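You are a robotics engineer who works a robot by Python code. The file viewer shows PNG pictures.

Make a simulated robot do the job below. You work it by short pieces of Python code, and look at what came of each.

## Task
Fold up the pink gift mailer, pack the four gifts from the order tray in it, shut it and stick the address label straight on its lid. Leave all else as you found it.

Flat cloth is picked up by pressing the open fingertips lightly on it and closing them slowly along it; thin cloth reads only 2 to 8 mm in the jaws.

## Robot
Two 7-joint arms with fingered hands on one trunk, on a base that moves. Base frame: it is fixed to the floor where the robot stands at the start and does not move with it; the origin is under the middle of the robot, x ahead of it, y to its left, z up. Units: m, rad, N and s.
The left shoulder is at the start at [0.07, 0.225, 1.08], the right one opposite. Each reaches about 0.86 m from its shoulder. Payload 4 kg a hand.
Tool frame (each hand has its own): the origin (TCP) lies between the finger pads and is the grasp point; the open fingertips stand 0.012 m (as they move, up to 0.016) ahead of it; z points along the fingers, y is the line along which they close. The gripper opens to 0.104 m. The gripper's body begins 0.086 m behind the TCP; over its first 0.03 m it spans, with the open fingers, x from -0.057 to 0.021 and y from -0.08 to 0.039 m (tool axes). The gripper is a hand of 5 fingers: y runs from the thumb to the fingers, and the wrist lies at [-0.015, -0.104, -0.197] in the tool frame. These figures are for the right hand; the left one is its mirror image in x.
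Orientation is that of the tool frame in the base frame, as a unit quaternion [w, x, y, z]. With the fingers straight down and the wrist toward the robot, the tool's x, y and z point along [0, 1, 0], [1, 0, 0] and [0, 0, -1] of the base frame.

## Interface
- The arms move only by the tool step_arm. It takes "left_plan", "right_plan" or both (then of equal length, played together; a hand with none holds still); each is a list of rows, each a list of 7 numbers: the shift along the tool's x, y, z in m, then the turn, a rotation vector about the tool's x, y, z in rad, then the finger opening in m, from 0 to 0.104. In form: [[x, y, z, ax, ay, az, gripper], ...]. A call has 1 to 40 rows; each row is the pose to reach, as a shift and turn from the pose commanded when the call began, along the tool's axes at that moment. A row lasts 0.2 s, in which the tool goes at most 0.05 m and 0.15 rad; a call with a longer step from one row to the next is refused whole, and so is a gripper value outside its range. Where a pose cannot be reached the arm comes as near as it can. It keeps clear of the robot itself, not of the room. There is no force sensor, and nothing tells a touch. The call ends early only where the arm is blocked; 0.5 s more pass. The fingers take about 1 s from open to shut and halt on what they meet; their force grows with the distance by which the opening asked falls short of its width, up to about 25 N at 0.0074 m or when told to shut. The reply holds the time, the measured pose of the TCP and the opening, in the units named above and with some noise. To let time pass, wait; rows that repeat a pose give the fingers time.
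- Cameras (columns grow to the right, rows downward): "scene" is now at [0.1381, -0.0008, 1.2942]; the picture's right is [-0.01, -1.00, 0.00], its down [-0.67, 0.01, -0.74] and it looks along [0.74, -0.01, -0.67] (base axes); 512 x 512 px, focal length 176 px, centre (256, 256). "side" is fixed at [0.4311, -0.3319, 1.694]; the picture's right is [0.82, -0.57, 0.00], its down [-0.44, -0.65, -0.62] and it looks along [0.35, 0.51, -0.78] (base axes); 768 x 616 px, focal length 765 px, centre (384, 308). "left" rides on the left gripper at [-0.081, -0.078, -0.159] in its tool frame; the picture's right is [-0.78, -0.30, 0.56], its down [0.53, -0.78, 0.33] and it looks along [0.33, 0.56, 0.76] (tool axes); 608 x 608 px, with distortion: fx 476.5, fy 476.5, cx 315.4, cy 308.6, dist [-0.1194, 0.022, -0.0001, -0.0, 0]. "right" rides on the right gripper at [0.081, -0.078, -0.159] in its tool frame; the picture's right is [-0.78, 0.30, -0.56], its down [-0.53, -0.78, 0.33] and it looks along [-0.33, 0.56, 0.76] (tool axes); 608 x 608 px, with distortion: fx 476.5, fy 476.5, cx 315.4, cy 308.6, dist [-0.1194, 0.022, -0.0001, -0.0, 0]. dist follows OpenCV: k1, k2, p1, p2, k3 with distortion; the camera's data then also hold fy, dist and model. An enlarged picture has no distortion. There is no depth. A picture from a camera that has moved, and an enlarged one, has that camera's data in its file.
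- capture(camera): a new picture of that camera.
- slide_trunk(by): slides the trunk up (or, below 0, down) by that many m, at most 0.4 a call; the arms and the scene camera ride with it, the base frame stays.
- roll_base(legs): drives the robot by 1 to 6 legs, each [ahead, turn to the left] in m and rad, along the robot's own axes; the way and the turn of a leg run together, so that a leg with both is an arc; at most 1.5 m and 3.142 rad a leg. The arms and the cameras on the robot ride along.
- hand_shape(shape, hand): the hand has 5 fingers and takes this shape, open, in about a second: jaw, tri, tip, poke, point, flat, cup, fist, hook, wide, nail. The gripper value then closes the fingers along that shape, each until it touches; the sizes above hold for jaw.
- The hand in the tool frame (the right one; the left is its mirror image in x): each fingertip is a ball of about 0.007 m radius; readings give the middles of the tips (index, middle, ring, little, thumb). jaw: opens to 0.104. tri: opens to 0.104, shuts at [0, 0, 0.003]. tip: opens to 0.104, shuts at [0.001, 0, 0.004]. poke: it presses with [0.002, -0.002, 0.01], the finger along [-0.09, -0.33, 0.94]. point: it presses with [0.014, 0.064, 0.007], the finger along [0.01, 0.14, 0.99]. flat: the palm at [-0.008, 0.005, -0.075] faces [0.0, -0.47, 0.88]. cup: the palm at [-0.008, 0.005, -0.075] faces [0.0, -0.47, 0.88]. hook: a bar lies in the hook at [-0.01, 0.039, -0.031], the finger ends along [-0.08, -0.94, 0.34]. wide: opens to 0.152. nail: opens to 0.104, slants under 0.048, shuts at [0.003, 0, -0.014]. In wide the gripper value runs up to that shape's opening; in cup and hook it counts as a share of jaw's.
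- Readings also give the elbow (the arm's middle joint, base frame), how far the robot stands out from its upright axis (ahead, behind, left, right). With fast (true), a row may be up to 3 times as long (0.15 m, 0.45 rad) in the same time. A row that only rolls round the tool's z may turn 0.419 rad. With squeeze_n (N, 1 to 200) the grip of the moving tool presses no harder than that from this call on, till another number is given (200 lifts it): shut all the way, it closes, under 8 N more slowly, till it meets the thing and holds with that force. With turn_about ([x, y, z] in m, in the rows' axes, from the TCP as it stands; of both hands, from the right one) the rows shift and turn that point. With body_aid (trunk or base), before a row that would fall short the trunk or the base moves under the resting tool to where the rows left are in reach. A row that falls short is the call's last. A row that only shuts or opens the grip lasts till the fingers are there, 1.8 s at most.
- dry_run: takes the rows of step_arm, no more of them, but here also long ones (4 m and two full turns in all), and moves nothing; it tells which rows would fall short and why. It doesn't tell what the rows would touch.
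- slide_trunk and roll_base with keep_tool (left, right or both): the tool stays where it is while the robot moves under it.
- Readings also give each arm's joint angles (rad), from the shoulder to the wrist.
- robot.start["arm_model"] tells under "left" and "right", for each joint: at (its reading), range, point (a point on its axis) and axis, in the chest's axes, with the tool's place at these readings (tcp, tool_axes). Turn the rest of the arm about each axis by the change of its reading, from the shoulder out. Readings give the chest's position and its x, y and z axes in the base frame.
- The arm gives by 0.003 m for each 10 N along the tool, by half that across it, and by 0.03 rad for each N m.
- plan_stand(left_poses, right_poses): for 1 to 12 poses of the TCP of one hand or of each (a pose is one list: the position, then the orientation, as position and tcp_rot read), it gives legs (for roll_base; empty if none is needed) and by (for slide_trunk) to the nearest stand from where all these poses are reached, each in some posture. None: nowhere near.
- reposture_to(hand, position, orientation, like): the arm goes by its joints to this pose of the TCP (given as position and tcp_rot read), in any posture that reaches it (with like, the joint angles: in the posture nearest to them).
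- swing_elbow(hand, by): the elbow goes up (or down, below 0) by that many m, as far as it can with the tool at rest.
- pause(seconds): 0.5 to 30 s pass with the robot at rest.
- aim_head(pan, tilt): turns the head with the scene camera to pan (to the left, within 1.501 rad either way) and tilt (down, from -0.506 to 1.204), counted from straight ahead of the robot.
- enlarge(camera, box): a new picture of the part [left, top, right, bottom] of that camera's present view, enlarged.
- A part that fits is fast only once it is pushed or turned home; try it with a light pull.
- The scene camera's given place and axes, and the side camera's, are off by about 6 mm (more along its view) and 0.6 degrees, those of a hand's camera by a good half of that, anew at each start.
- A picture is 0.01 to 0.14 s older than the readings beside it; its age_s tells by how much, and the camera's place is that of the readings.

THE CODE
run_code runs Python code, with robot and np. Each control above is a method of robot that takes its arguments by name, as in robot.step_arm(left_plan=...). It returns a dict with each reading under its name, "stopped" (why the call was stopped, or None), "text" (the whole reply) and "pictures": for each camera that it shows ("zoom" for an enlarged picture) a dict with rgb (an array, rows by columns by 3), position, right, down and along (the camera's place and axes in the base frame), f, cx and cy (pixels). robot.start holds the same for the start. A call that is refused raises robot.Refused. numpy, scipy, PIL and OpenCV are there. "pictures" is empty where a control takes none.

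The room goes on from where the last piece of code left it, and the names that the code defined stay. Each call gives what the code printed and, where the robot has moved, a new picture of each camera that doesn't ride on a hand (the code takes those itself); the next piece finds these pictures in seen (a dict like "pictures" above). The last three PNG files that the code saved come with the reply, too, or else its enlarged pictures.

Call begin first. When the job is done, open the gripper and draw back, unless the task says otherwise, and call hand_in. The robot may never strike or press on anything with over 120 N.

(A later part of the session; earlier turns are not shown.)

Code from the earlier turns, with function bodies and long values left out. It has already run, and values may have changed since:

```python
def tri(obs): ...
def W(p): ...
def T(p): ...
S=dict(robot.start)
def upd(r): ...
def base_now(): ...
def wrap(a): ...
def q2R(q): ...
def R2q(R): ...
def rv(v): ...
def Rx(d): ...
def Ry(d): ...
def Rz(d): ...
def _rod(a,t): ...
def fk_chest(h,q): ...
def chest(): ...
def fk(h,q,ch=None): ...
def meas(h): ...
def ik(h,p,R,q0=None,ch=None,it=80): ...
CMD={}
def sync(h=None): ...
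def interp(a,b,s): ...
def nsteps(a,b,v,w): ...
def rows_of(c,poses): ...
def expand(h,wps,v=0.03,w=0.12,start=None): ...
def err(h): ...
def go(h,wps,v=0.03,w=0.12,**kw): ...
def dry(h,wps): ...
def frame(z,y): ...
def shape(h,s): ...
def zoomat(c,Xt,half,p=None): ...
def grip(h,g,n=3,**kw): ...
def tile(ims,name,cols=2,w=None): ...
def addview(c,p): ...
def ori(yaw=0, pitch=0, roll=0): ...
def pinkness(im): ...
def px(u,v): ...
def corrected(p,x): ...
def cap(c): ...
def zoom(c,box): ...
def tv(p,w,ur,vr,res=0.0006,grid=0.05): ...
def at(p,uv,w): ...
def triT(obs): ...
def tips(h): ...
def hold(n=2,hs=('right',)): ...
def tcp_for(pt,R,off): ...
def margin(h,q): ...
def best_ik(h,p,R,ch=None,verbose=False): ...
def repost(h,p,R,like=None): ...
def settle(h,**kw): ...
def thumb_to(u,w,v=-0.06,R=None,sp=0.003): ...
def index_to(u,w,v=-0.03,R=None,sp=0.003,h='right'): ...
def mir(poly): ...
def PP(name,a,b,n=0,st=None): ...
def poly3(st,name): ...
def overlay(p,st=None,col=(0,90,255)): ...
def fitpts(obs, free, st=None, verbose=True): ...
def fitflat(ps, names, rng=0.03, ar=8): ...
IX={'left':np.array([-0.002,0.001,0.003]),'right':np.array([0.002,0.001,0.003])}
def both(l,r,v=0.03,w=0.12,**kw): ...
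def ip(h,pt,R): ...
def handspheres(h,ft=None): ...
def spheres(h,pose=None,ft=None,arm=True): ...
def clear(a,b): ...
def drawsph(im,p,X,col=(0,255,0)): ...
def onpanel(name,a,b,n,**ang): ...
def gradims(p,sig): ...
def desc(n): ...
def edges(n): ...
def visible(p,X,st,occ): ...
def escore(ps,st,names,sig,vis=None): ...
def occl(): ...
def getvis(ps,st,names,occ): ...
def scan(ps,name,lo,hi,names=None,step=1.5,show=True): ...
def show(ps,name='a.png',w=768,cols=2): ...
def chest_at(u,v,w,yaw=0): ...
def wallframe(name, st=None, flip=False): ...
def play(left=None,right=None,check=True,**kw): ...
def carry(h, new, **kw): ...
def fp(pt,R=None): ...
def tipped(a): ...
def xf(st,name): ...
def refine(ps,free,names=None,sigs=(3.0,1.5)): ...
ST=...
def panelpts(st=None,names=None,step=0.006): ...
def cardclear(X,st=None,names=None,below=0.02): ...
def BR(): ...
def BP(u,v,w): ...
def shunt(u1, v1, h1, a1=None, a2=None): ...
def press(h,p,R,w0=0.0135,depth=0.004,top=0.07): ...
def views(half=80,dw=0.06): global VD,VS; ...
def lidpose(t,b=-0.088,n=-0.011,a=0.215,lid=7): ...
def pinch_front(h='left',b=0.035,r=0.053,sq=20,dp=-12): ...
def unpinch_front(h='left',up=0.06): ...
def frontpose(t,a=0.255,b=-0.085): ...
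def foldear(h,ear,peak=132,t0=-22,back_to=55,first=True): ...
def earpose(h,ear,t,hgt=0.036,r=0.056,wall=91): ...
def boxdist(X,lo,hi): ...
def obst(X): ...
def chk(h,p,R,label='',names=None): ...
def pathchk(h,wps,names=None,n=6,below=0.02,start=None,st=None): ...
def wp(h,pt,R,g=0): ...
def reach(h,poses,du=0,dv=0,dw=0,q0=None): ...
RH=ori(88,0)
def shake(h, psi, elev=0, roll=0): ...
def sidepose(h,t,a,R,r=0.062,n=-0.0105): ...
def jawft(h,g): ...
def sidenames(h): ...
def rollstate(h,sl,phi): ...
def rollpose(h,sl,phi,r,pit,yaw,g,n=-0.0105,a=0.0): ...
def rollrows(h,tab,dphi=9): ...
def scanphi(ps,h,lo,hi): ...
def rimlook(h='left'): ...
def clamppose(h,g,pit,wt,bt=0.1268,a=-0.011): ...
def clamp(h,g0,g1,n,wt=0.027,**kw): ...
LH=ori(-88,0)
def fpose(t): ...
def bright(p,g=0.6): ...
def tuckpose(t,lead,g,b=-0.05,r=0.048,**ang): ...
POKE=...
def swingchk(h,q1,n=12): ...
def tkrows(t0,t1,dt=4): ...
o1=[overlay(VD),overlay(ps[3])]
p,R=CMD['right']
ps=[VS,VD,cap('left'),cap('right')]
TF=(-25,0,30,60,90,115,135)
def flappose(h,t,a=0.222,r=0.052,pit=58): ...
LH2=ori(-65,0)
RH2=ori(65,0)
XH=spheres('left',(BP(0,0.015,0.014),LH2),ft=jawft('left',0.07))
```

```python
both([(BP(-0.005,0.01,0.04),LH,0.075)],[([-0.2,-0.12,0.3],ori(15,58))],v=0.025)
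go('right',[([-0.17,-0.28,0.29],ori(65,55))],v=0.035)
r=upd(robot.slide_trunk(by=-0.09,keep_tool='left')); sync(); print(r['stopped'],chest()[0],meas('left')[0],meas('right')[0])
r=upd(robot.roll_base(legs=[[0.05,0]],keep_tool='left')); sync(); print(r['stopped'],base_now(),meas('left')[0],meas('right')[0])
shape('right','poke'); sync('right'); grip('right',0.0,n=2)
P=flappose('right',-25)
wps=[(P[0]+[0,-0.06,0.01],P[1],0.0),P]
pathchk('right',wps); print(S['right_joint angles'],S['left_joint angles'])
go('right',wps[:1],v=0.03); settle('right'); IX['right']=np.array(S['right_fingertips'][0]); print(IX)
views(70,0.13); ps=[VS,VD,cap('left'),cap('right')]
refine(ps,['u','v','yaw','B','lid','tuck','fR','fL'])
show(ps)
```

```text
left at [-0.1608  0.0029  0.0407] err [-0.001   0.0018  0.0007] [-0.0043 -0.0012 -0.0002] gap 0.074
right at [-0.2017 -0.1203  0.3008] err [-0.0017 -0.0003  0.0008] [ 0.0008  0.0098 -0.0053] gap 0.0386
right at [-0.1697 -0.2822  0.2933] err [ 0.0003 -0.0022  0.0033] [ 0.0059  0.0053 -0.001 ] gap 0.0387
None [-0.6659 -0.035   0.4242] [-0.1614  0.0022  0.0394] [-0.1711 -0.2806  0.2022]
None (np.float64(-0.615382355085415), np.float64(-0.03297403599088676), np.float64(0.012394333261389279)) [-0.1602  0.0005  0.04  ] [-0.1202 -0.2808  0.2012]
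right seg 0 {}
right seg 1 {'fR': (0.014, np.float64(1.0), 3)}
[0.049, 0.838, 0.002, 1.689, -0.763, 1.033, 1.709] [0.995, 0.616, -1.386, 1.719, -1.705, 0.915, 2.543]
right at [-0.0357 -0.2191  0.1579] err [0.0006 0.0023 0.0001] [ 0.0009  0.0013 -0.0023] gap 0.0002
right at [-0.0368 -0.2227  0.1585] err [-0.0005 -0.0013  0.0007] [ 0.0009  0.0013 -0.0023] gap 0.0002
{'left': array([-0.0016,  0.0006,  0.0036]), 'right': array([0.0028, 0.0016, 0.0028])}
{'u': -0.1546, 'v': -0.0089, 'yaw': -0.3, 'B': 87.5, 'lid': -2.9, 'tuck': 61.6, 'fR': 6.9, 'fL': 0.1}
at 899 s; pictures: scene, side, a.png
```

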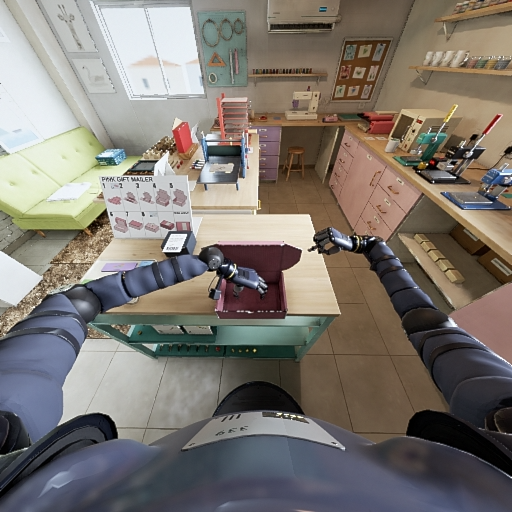

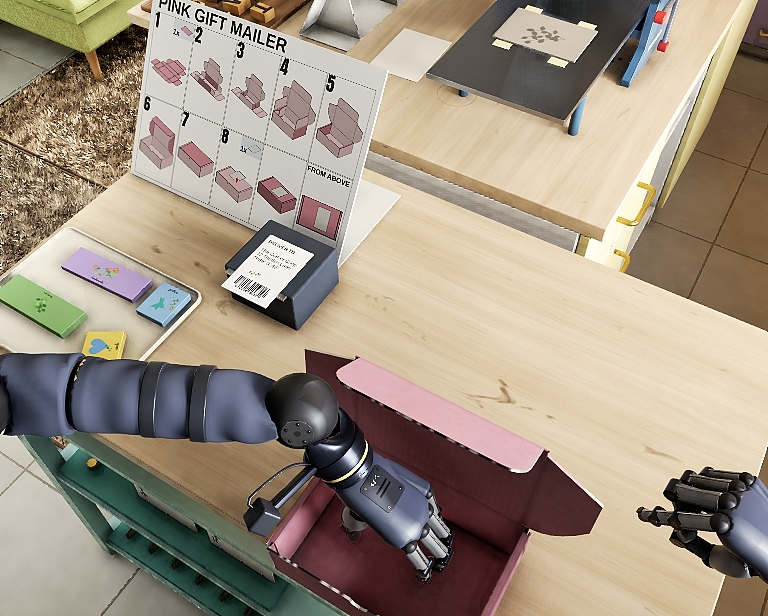

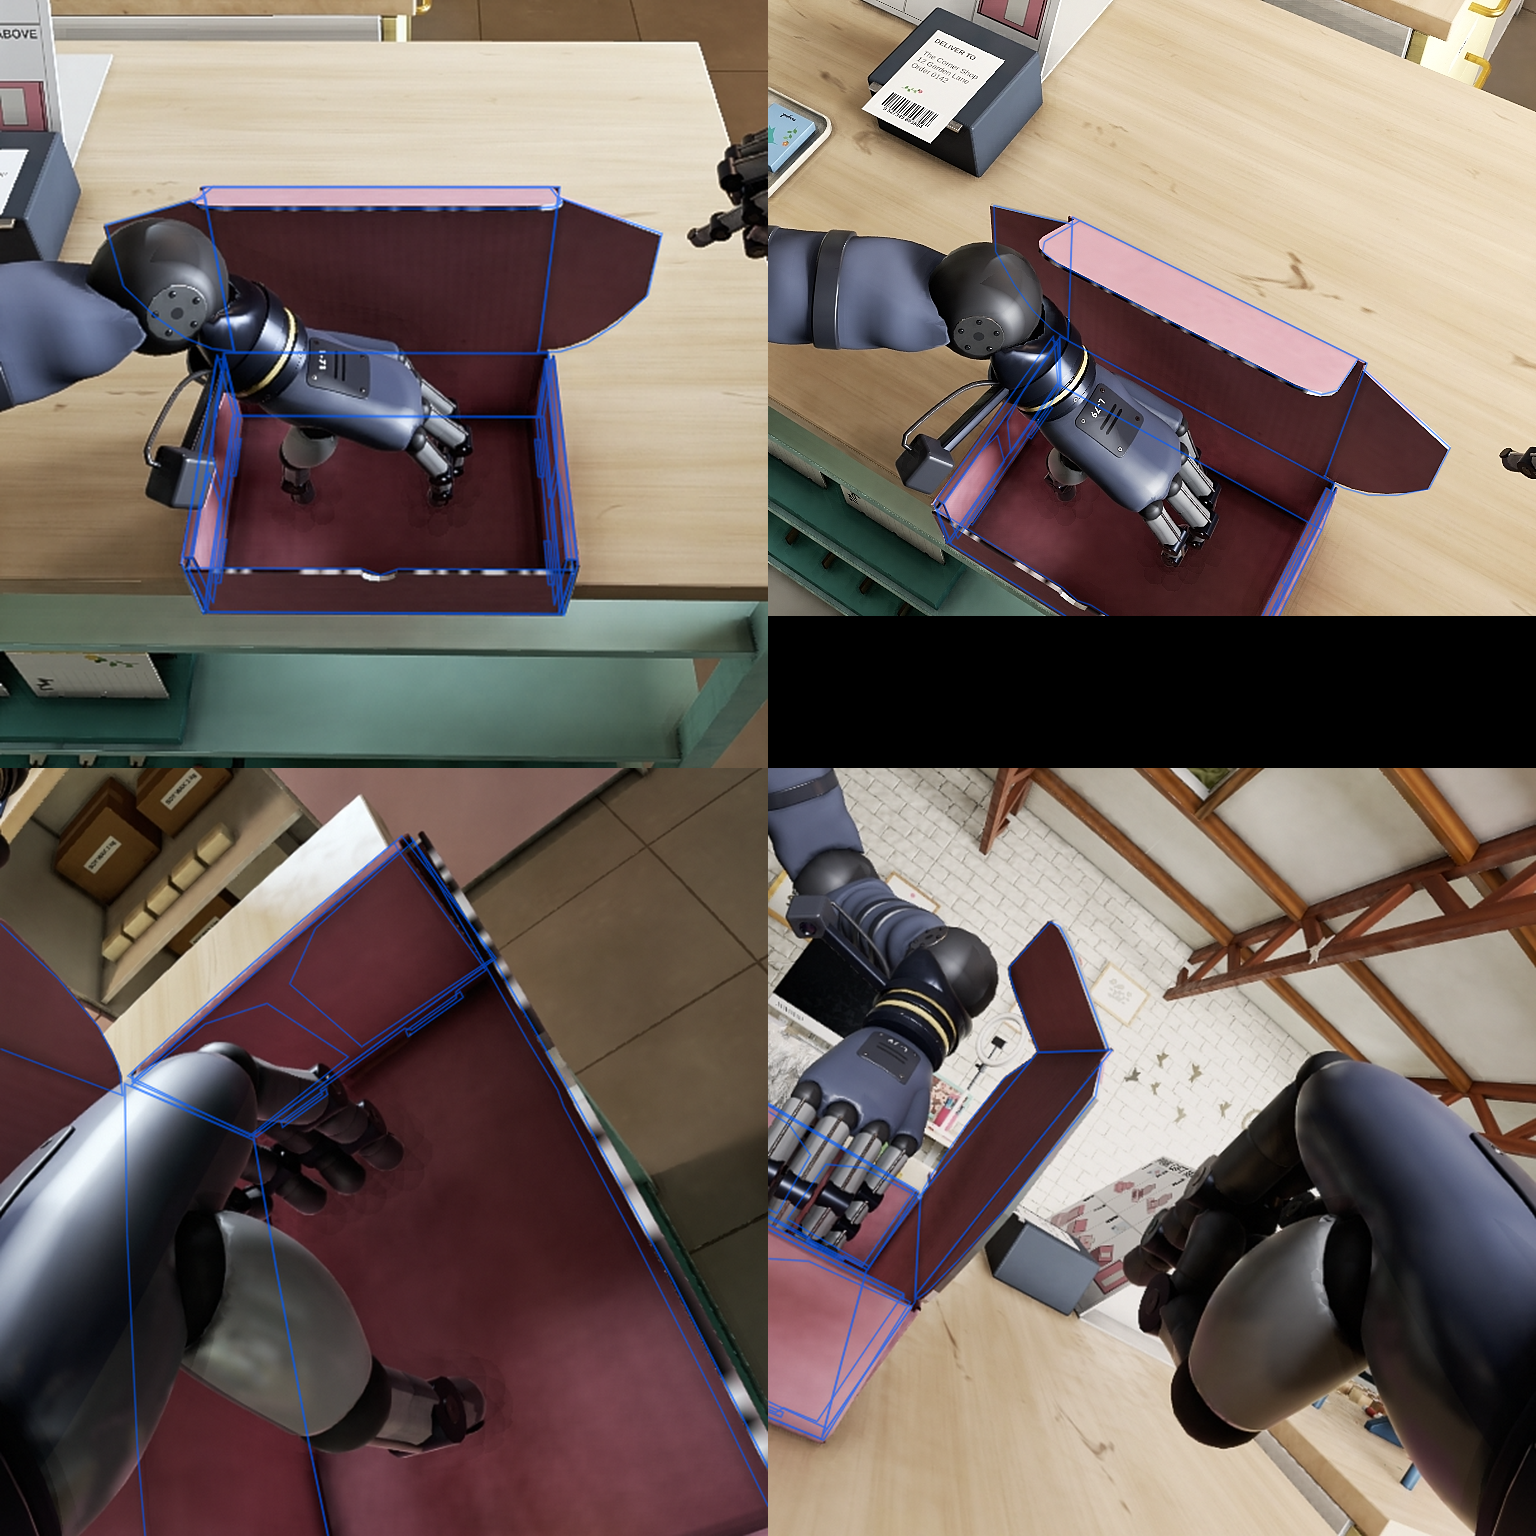

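```python
refine(ps,['u','v','yaw','F','B','lid'])
go('left',[(BP(0,0.01,0.017),LH)],v=0.01,quiet=True); go('left',[(BP(0,0.01,0.0075),LH)],v=0.003)
def fl(h,ts): play(**{h:[flappose(h,t,a=0.216,r=0.051) for t in ts]})
go('right',[flappose('right',-22,a=0.216,r=0.051)],v=0.02,quiet=True)
fl('right',np.arange(-12,61,9))
lid0=ST['lid']; B0=ST['B']; S0=dict(ST)
ST['fR']=55
views(70,0.13); ps=[VS,VD,cap('left'),cap('right')]
scan(ps,'lid',-15,25,['lid','fL','tuck']); scan(ps,'fR',20,80)
refine(ps,['u','v','yaw','B','lid','tuck','fR'])
show(ps)
```

```text
{'u': -0.154, 'v': -0.0091, 'yaw': 0.2, 'F': 85.5, 'B': 88.9, 'lid': -4.8}
left at [-0.1543  0.0013  0.0151] err [-0.0002  0.0004  0.0076] [-0.0098 -0.0082  0.0037] gap 0.074
right at [-0.1072 -0.1562  0.1471] err [-0.0008 -0.0018 -0.0002] [-0.0079 -0.0069 -0.001 ] gap 0.0002
lid 3.0 score 497.9 median 186.6
fR 48.5 score 165.3 median 102.9
{'u': -0.1552, 'v': -0.0087, 'yaw': -0.1, 'B': 88.1, 'lid': 4.0, 'tuck': 61.6, 'fR': 47.0}
at 907 s; pictures: scene, side, a.png
```

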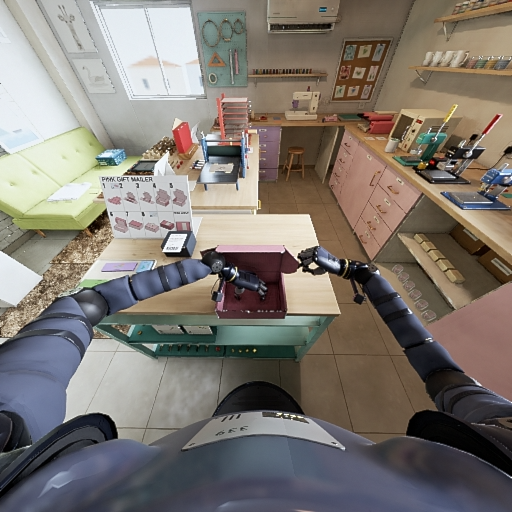

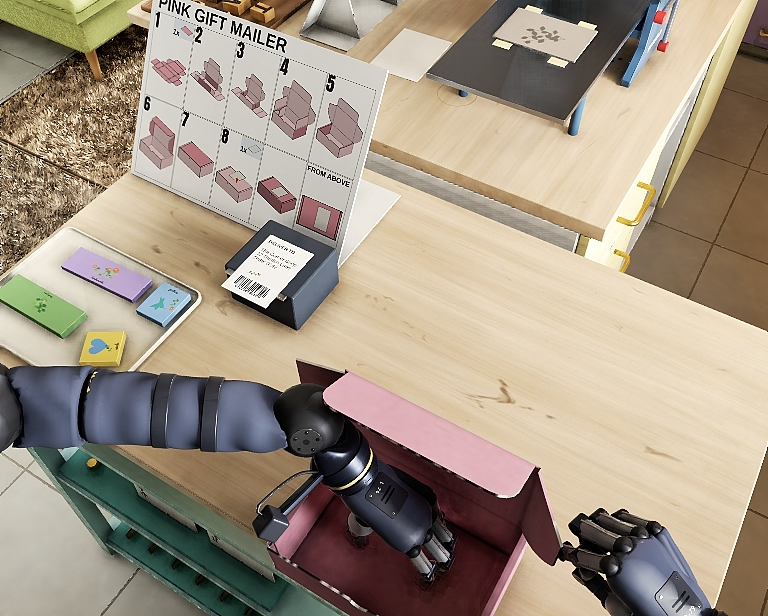

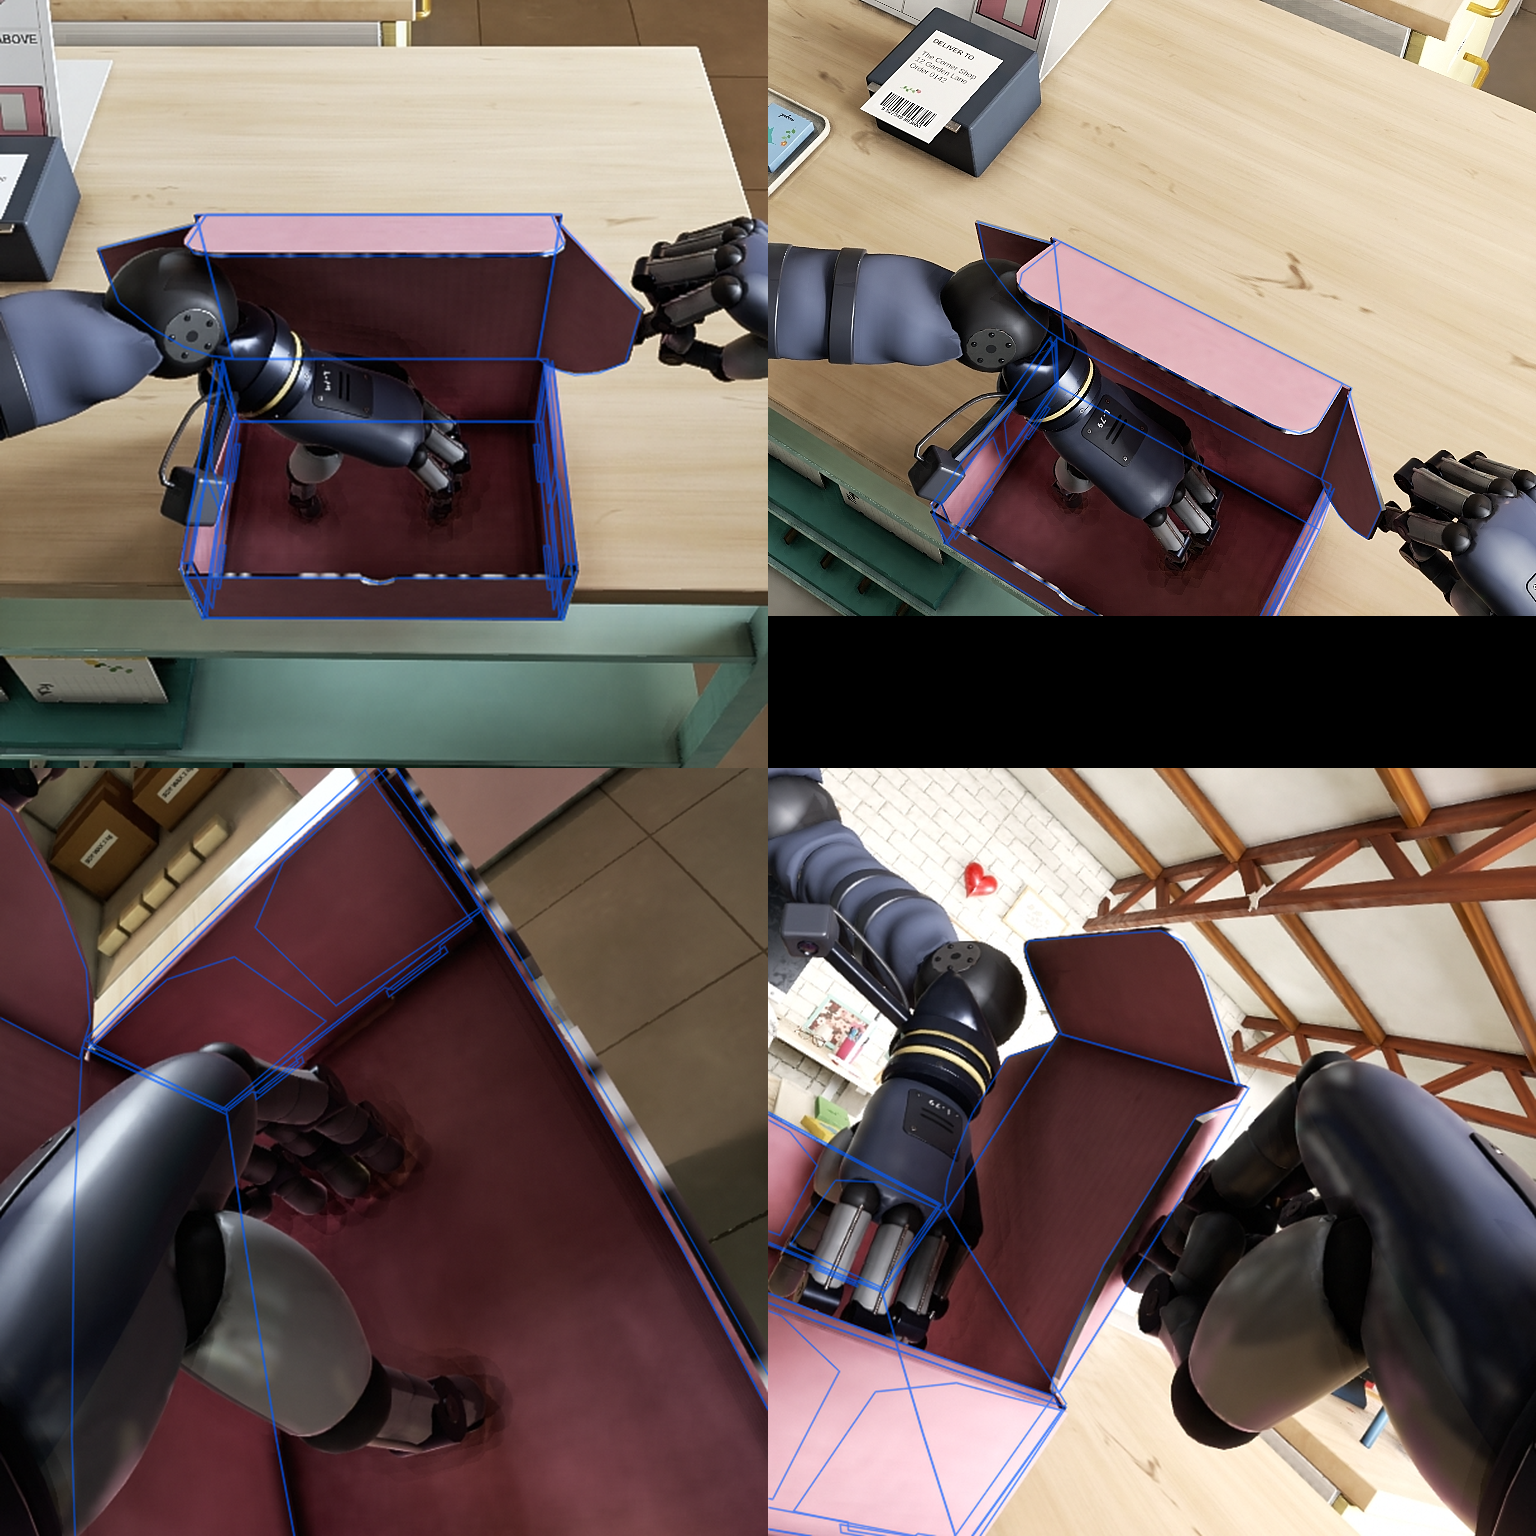

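```python
S1=dict(ST); ST.update(B=S0['B'],lid=S0['lid']+1.5)
fl('right',list(np.arange(68,135,9))+[134,134]); Sp=dict(ST)
ST.update(fR=128)
views(70,0.13); ps=[VS,VD,cap('left'),cap('right')]
scan(ps,'lid',-20,15,['lid','fL','tuck']); scan(ps,'fR',100,150)
refine(ps,['B','lid','tuck','fR'])
o1=[overlay(VS),overlay(ps[3])]; Sk=dict(ST)
ST.update(Sp); fl('right',np.arange(122,61,-12)); ST.update(Sk); ST['fR']=85
views(70,0.13); ps=[VS,VD,cap('left'),cap('right')]
scan(ps,'lid',-20,15,['lid','fL','tuck']); scan(ps,'fR',60,110)
refine(ps,['u','v','yaw','B','lid','tuck','fR'])
tile(o1+[overlay(VS),overlay(ps[3])],'a.png',w=768)
```

```text
right at [-0.1202 -0.0968  0.1479] err [-0.0032 -0.0046  0.0011] [-0.0011 -0.0001 -0.0002] gap 0.0002
lid -2.0 score 442.7 median 194.9
fR 130.0 score 134.6 median 100.8
{'B': 88.1, 'lid': -0.6, 'tuck': 59.4, 'fR': 130.5}
right at [-0.1117 -0.1552  0.1476] err [-0.0004 -0.0023  0.0011] [ 0.0004 -0.0073 -0.0031] gap 0.0002
lid -0.5 score 483.0 median 215.0
fR 84.0 score 191.7 median 132.5
{'u': -0.1551, 'v': -0.0082, 'yaw': -0.4, 'B': 87.6, 'lid': -0.4, 'tuck': 59.2, 'fR': 85.1}
at 911 s; pictures: scene, side, a.png
```

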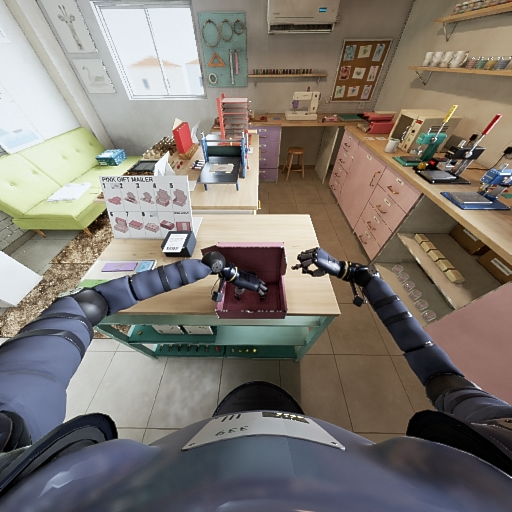

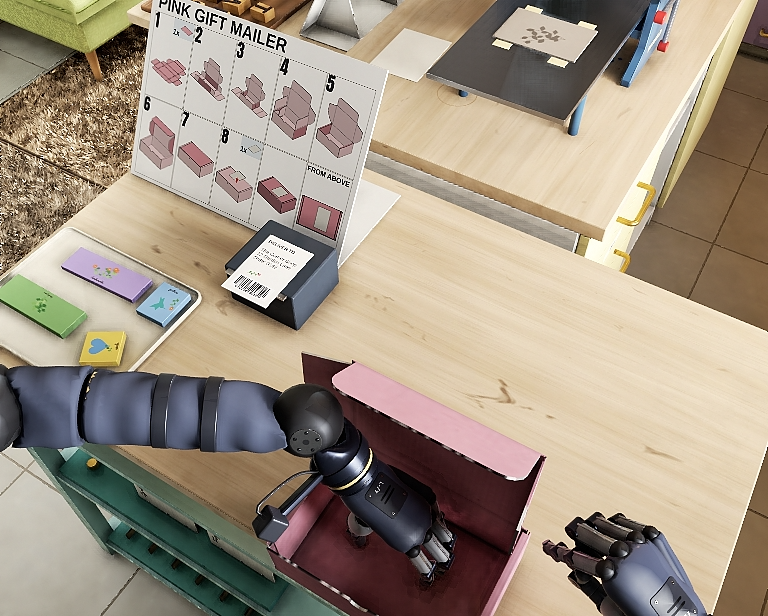

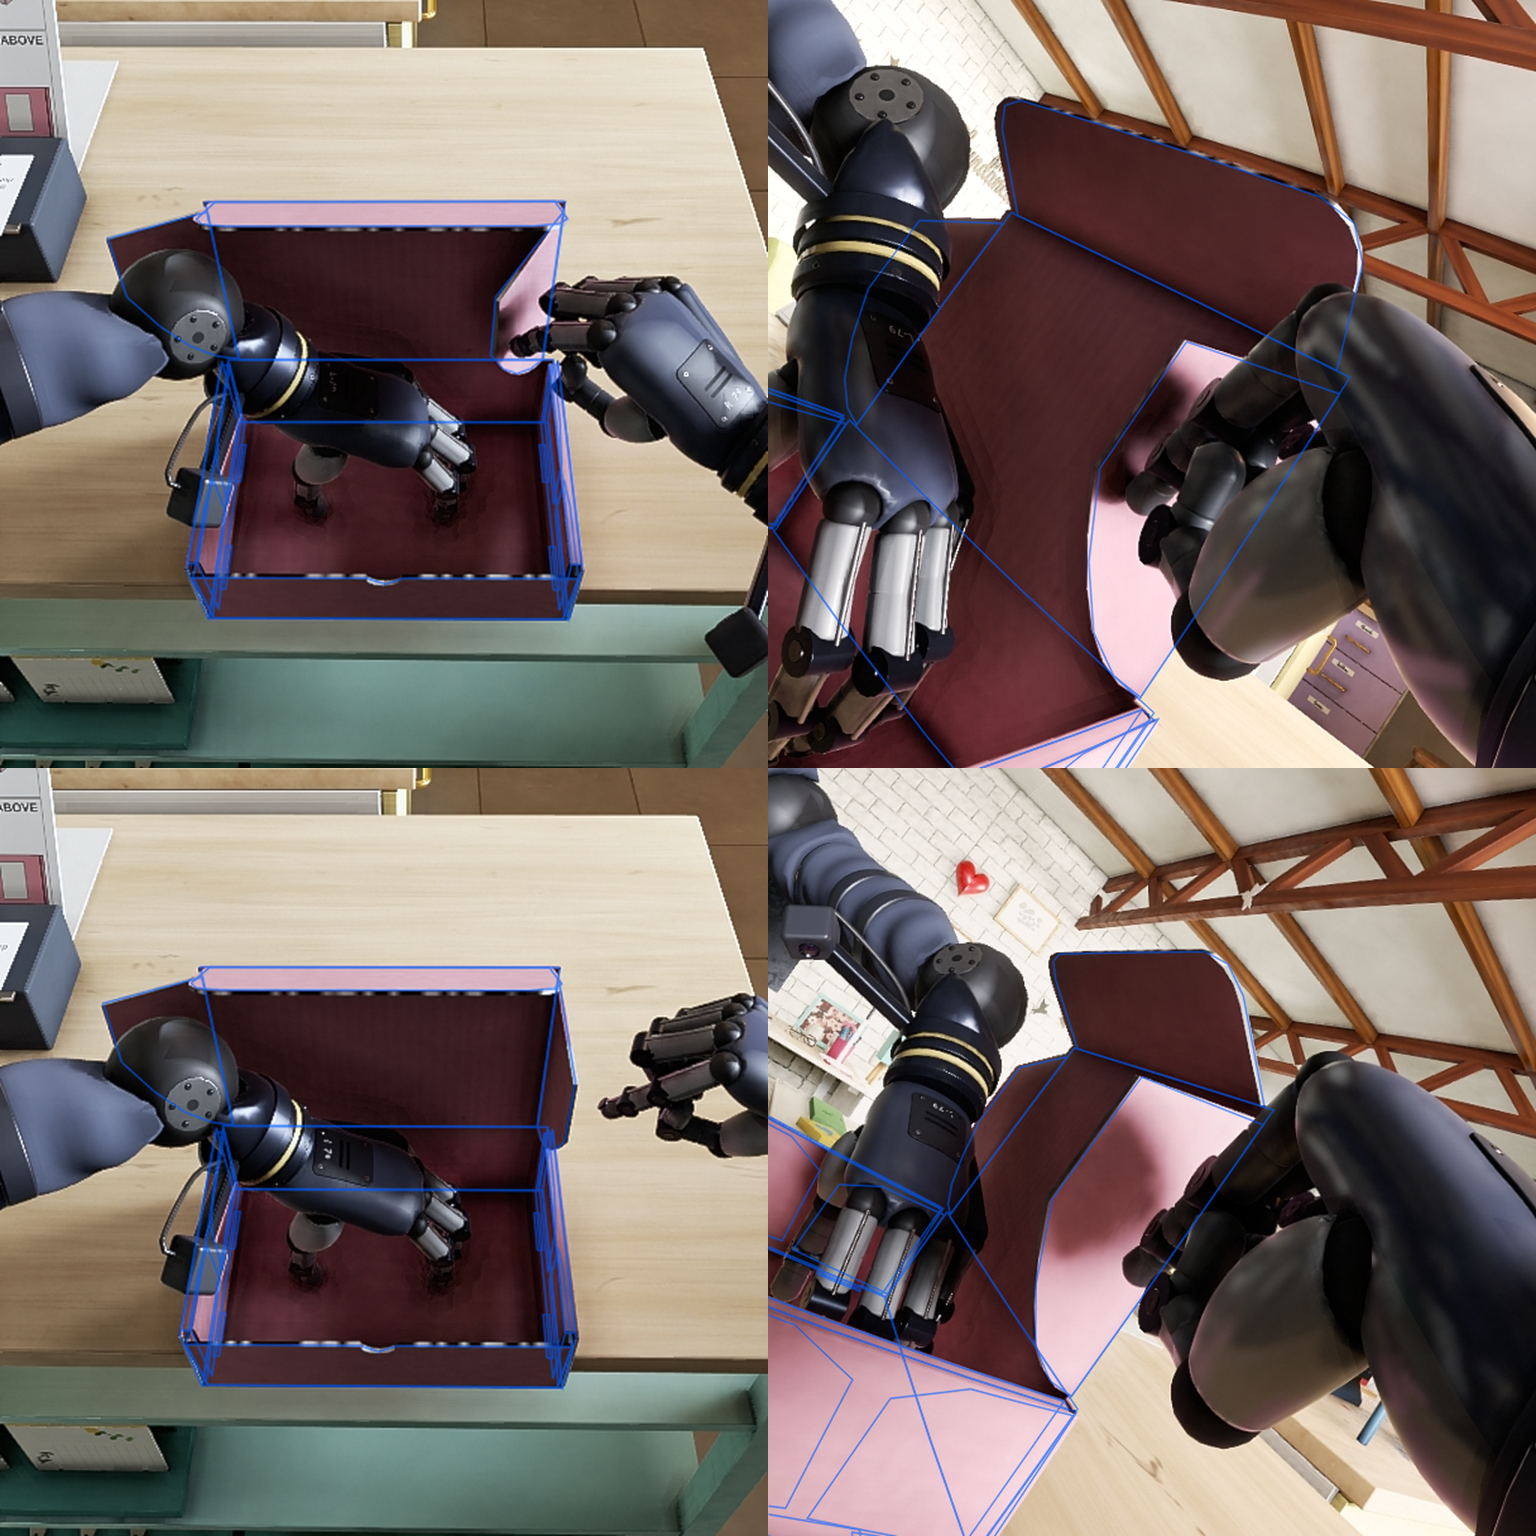

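```python
Sk=dict(ST); ST.update(Sp)
fl('right',list(np.arange(76,140,12))+[141,141]); fl('right',np.arange(129,61,-12)); ST.update(Sk); ST['fR']=89
views(70,0.13); ps=[VS,VD,cap('left'),cap('right')]
scan(ps,'lid',-20,15,['lid','fL','tuck']); scan(ps,'fR',70,110,step=1)
refine(ps,['u','v','yaw','B','lid','tuck','fR'])
tile([overlay(VS),overlay(ps[3])],'a.png',w=768)
```

```text
right at [-0.1133 -0.0888  0.1473] err [-0.0001 -0.0018  0.0008] [-0.0025 -0.0041 -0.0025] gap 0.0002
right at [-0.1148 -0.1491  0.1468] err [ 0.0004 -0.0013 -0.    ] [ 0.0021  0.0001 -0.0001] gap 0.0002
lid -2.0 score 472.8 median 215.6
fR 92.0 score 182.4 median 143.0
{'u': -0.1551, 'v': -0.0081, 'yaw': -0.3, 'B': 86.9, 'lid': -0.3, 'tuck': 59.4, 'fR': 91.2}
at 915 s; pictures: scene, side, a.png
```

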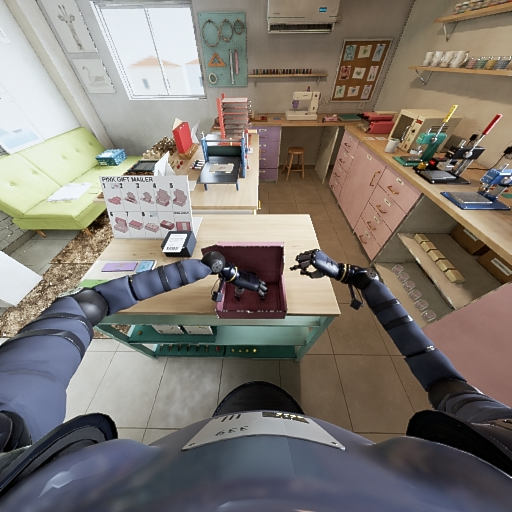

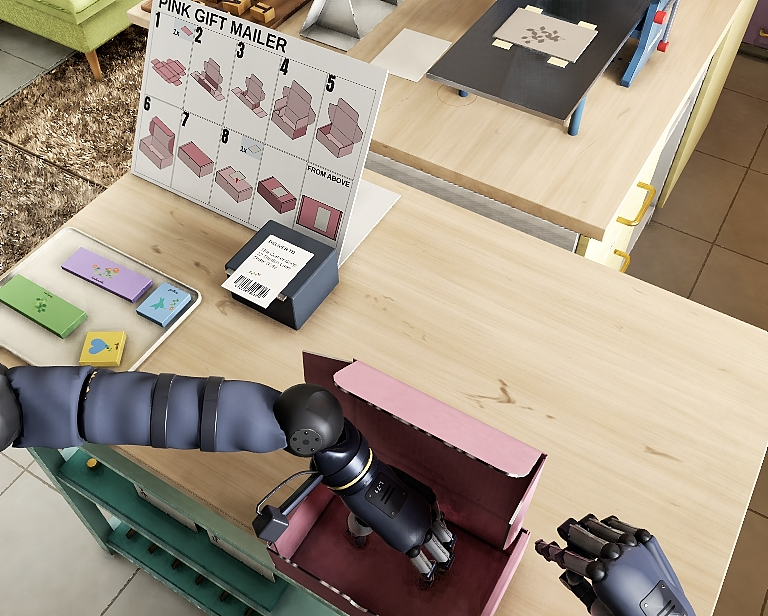

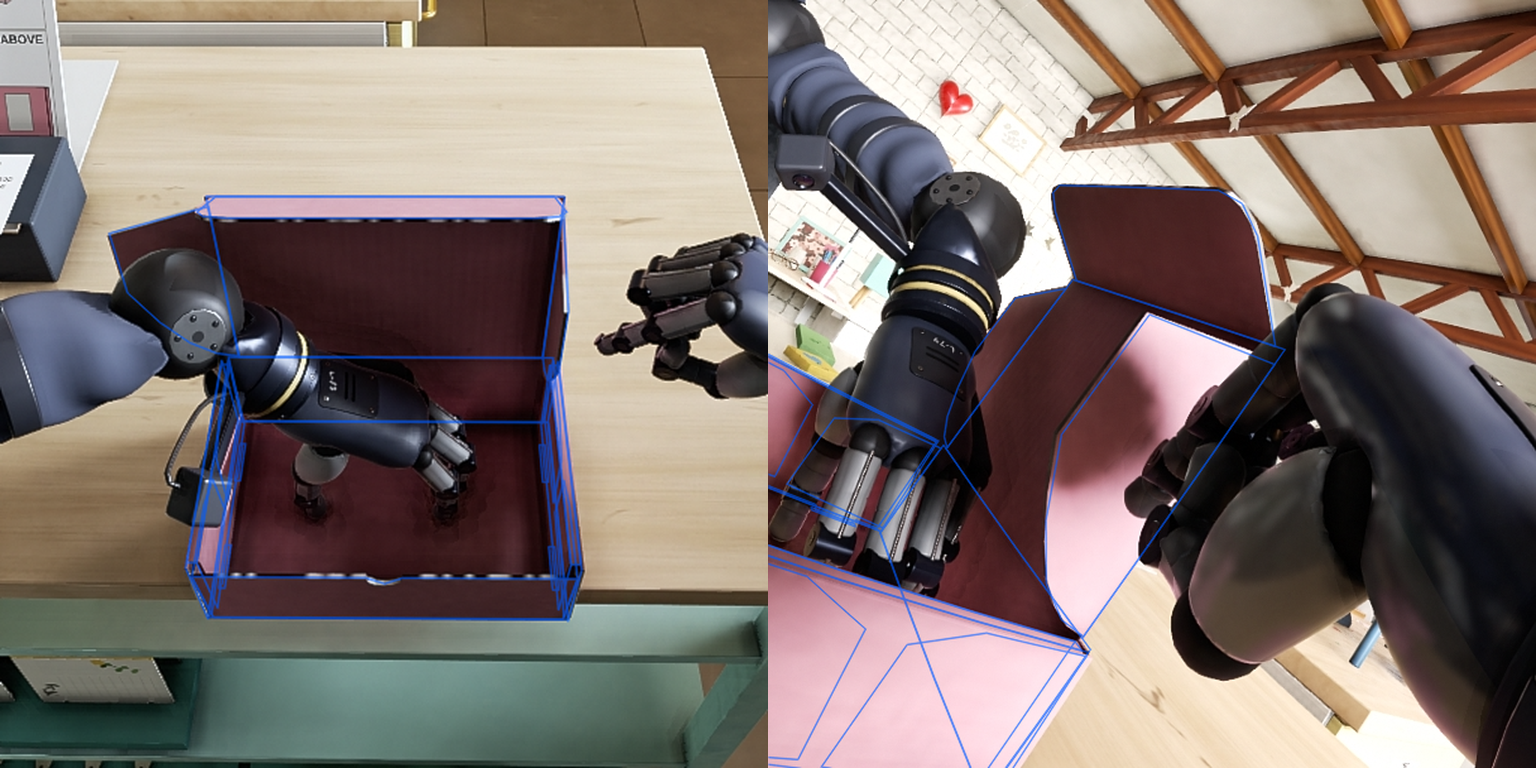

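```python
wl=[(BP(-0.005,0.01,0.03),LH),(BP(-0.035,0.01,0.04),LH),(BP(-0.04,0.02,0.11),LH),(BP(-0.11,0.12,0.15),ori(-80,15)),([-0.22,0.30,0.2],ori(-70,30))]
pathchk('left',wl)
RH3=ori(42,0)
for y in (30,42,55):
    X=spheres('right',(BP(-0.008,-0.005,0.014),ori(y,0)),ft=jawft('right',0.06)); print(y,cardclear(X,below=0.03))
    print([round(clear(X,spheres('left',flappose('left',t),ft=POKE['left'],arm=False)),3) for t in (90,140)])
print(S['right_joint angles'])
print(reach('right',[([-0.25,-0.2,0.17],ori(55,35)),(BP(-0.04,-0.02,0.12),RH3),(BP(-0.008,-0.005,0.014),RH3)]))
```

```text
left seg 0 {'table': (0.007, np.float64(0.17)), 'floor': (0.003, np.float64(0.17), 10), 'tuck': (0.009, np.float64(1.0), 78)}
left seg 1 {'table': (0.02, np.float64(0.17)), 'floor': (0.017, np.float64(0.17), 26), 'tuck': (0.011, np.float64(0.17), 78)}
left seg 2 {'tuck': (0.02, np.float64(1.0), 63)}
left seg 3 {}
left seg 4 {}
30 {'floor': (-0.0, 10), 'F': (0.02, 72), 'B': (0.022, 58)}
[0.102, 0.071]
42 {'floor': (-0.0, 10), 'F': (0.026, 72), 'B': (0.02, 58)}
[0.101, 0.071]
55 {'floor': (-0.0, 26), 'B': (0.021, 58), 'lid': (0.03, 51), 'fR': (0.029, 77)}
[0.1, 0.069]
[0.185, 0.593, -0.276, 1.63, -0.894, 0.976, 1.604]
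[(0.0, 0.12, 4), (0.072, 0.03, 2), (0.153, 0.03, 2)]
at 915 s; pictures: none, as the robot has not moved
```

```python
go('left',wl[:3],v=0.02)
both(wl[3:],[([-0.15,-0.24,0.17],ori(68,55)),([-0.17,-0.33,0.22],ori(65,45))],v=0.03)
shape('right','jaw'); sync('right'); grip('right',0.06,n=2)
qh=best_ik('right',BP(-0.008,-0.005,0.014),RH3)[1]; print(qh)
tp=np.array([-0.17,-0.30,0.22]); tR=ori(42,8); q1,e=ik('right',tp,tR,qh); print(q1,e)
sw=swingchk('right',q1); print(sw)
if min(sw.values())>0.06 and e<0.002: repost('right',tp,tR,like=q1)
print(reach('left',[flappose('left',t) for t in TF]),S['left_joint angles'])
```

```text
left at [-0.1951  0.0125  0.111 ] err [-0.0001  0.0004  0.001 ] [-0.0063 -0.0008 -0.0002] gap 0.074
left at [-0.2229  0.2998  0.1986] err [-0.0029 -0.0002 -0.0014] [ 0.003  -0.0005 -0.001 ] gap 0.074
right at [-0.1721 -0.3318  0.2194] err [-0.0021 -0.0018 -0.0006] [ 0.0005 -0.0001 -0.002 ] gap 0.0002
[ 0.6507  0.4384 -1.1797  1.873   0.4554 -1.1392  0.5328]
[ 0.7203  1.5014 -0.7698  2.223   1.5226 -0.7791 -0.0315] 1.0886395859092158e-05
{'disp': 0.584, 'tray': 0.72, 'board': 0.596, 'table': 0.185, 'other': 0.52}
right [-0.1706 -0.3     0.2188] [0.59, 1.487, -0.635, 2.224, 1.508, -0.796, -0.024] elbow [-0.5033 -0.5853  0.4004]
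[(0.0, 0.55, 6), (0.0, 0.62, 6), (0.0, 0.78, 6), (0.0, 1.02, 4), (0.0, 0.81, 4), (0.0, 0.65, 4), (0.0, 0.57, 4)] [0.705, 1.667, -1.11, 1.859, -0.257, 0.925, 1.351]
at 927 s; pictures: scene, side
```

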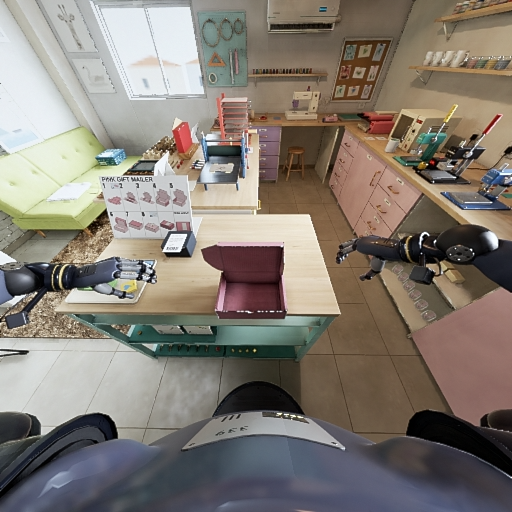

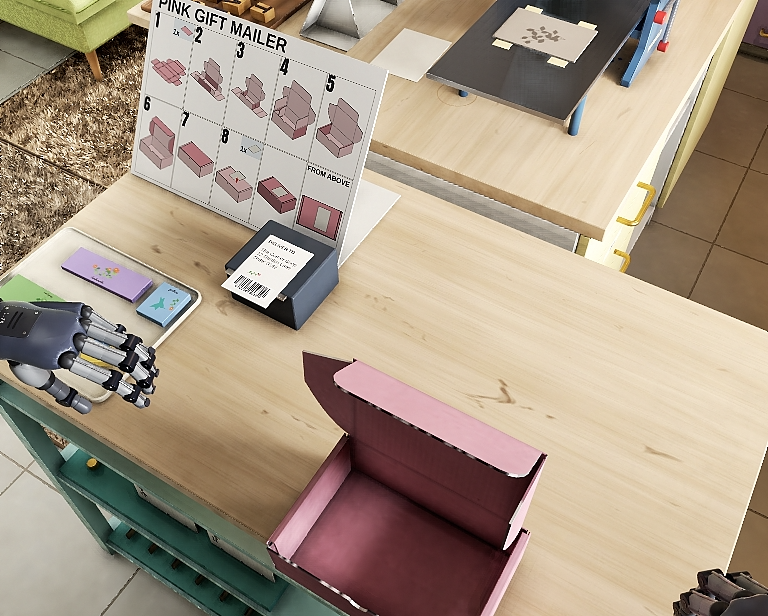

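```python
shape('left','poke'); sync('left'); grip('left',0.0,n=2)
wr=[(BP(-0.06,-0.16,0.16),RH3),(BP(-0.05,-0.02,0.125),RH3),(BP(-0.012,-0.005,0.1),RH3),(BP(-0.008,-0.005,0.07),RH3)]
pathchk('right',wr)
P=flappose('left',-22,a=0.216,r=0.051)
wl=[(P[0]+[-0.06,0.09,0.02],P[1],0.0),(P[0]+[0,0.06,0.01],P[1],0.0)]
pathchk('left',wl+[P])
go('right',wr,v=0.03); go('left',wl,v=0.03); settle('left'); IX['left']=np.array(S['left_fingertips'][0])
views(70,0.13); ps=[VS,VD,cap('left'),cap('right')]
refine(ps,['u','v','yaw','F','B','lid','tuck','fR','fL'])
show(ps)
```

```text
right seg 0 {}
right seg 1 {'fR': (0.011, np.float64(0.5), 58)}
right seg 2 {}
right seg 3 {}
left seg 0 {}
left seg 1 {}
left seg 2 {'fL': (0.01, np.float64(1.0), 4)}
right at [-0.1612 -0.0128  0.0728] err [0.0019 0.0003 0.0028] [-0.0012 -0.0016  0.0032] gap 0.0595
left at [-0.0408  0.2083  0.1555] err [-0.0008  0.0032  0.0026] [-0.0034  0.0047  0.0011] gap 0.0001
left at [-0.0403  0.2026  0.1535] err [-0.0004 -0.0025  0.0006] [-0.0023 -0.004  -0.0057] gap 0.0001
{'u': -0.1559, 'v': -0.0087, 'yaw': -0.4, 'F': 85.0, 'B': 87.4, 'lid': -1.5, 'tuck': 61.1, 'fR': 91.9, 'fL': 2.0}
at 936 s; pictures: scene, side, a.png
```

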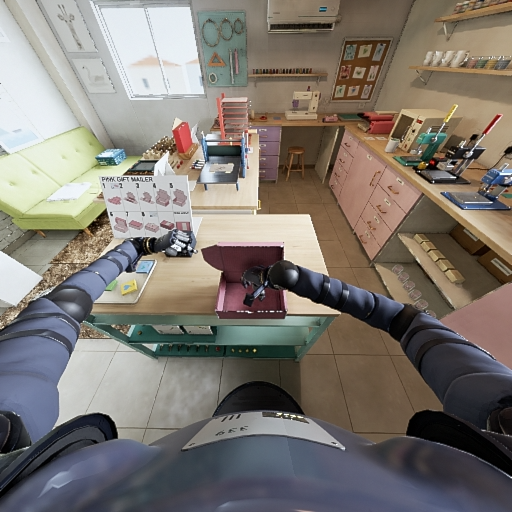

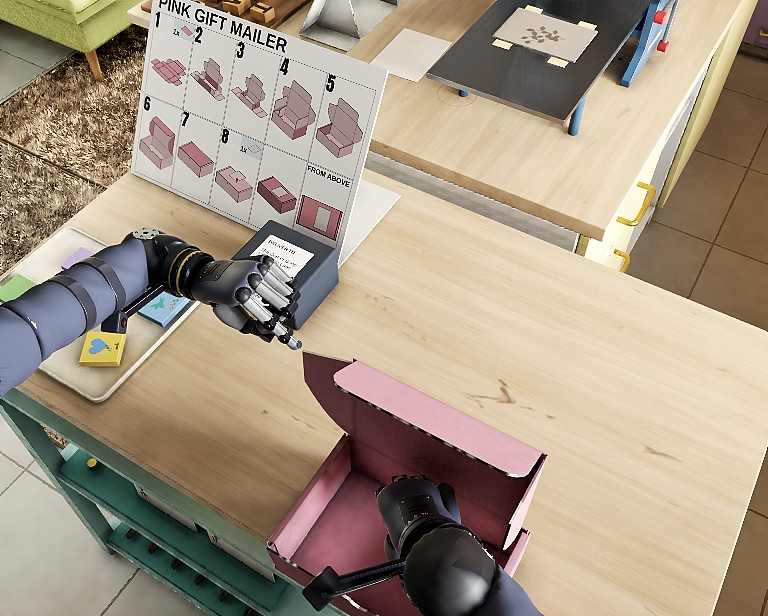

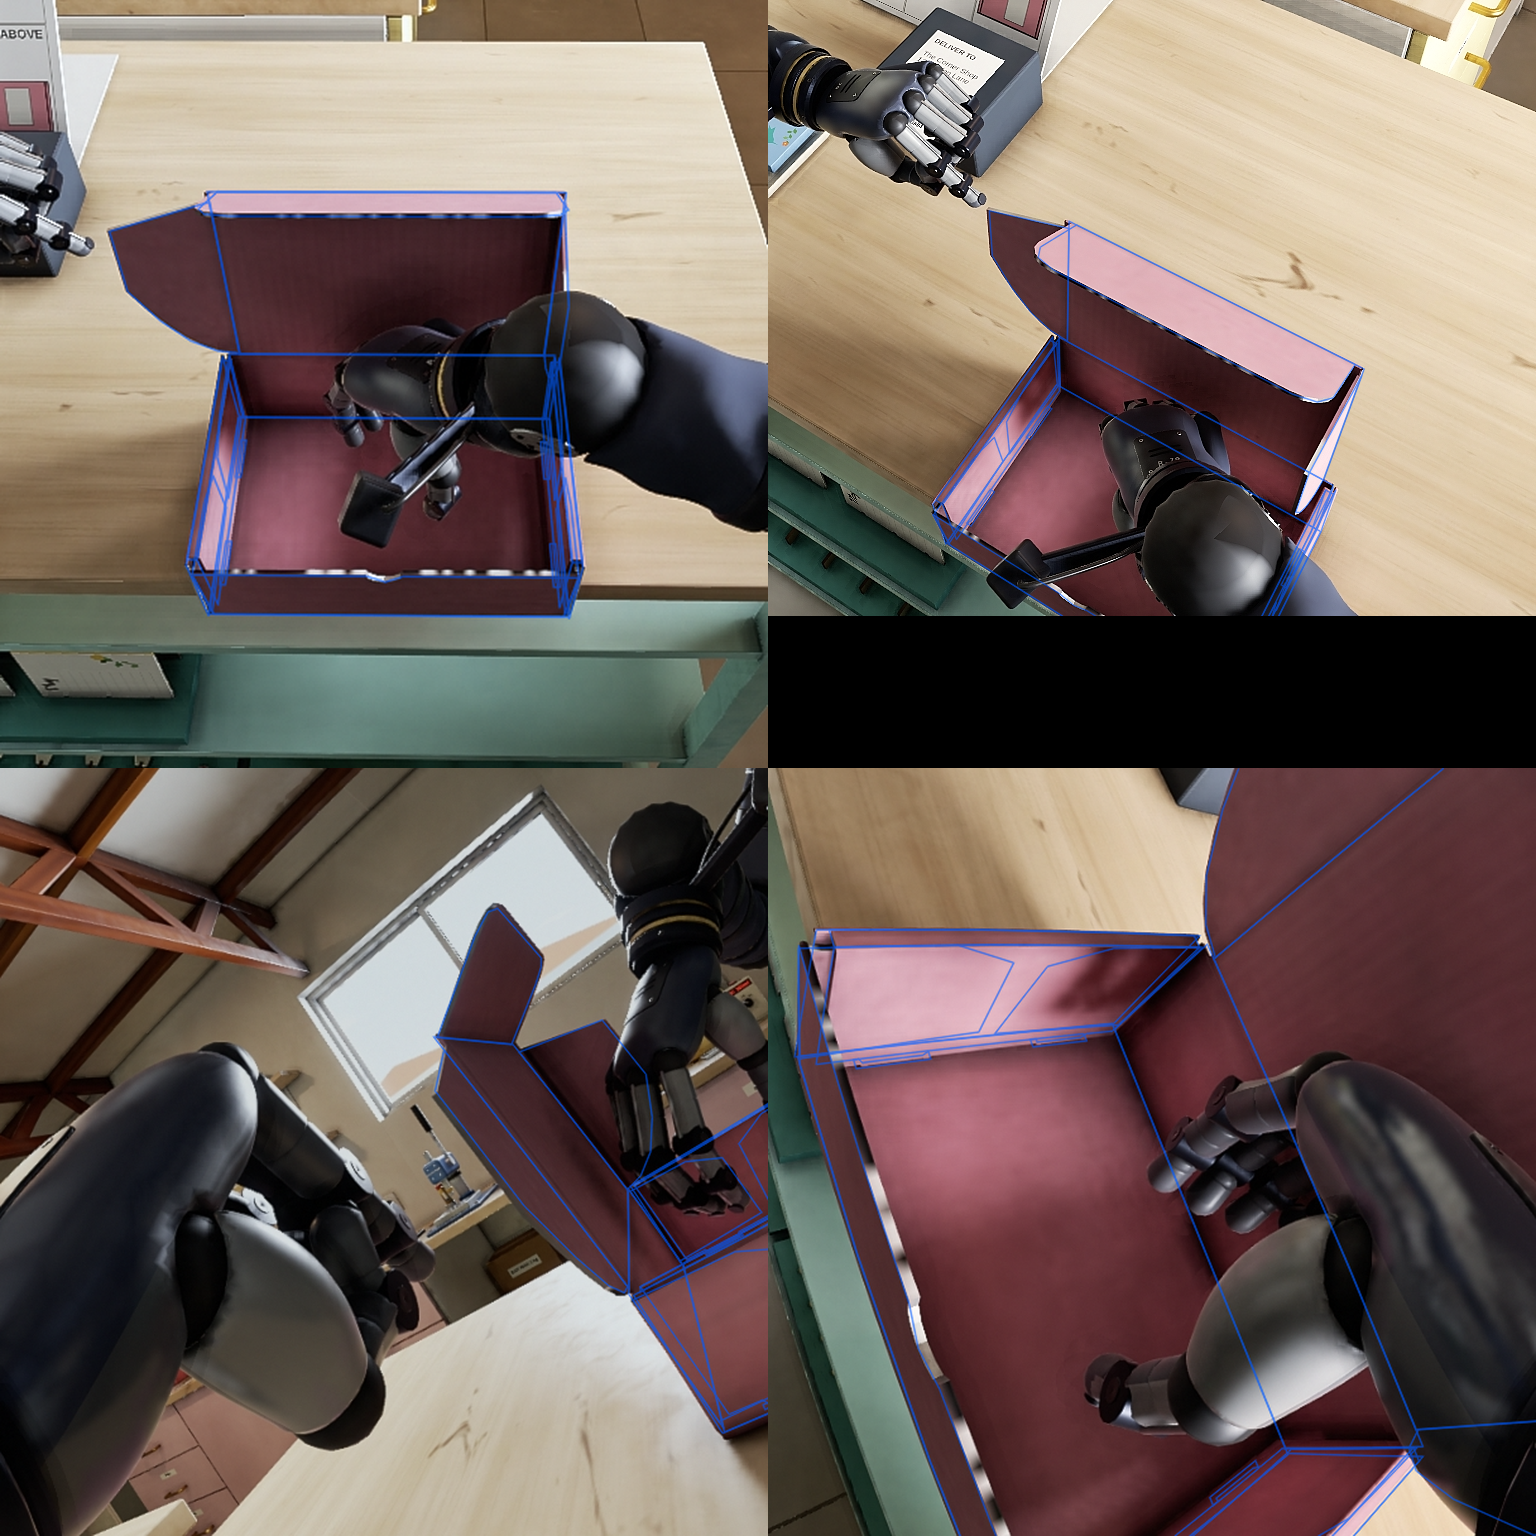

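```python
press('right',BP(-0.006,-0.003,0),RH3,w0=0.014,depth=0.006,top=0.06)
S0=dict(ST)
go('left',[flappose('left',-22,a=0.216,r=0.051)],v=0.02,quiet=True)
fl('left',np.arange(-12,61,9))
ST['fL']=50
views(70,0.13); ps=[VS,VD,cap('left'),cap('right')]
scan(ps,'lid',-15,25,['lid','fR','tuck']); scan(ps,'fL',20,80)
refine(ps,['u','v','yaw','B','lid','tuck','fL'])
show(ps)
```

```text
right at [-0.1608 -0.0113  0.0134] err [0.0012 0.0003 0.0054] [ 0.0041 -0.008   0.0012] gap 0.0591
[0.0105 0.0101 0.0137 0.0261 0.0098]
left at [-0.1059  0.1362  0.1486] err [ 0.0015 -0.0001  0.0015] [ 0.0009 -0.0025 -0.0018] gap 0.0001
lid 16.5 score 554.6 median 191.4
fL 32.0 score 123.7 median 63.1
{'u': -0.156, 'v': -0.0088, 'yaw': 0.0, 'B': 90.8, 'lid': 11.9, 'tuck': 59.2, 'fL': 28.6}
at 945 s; pictures: scene, side, a.png
```

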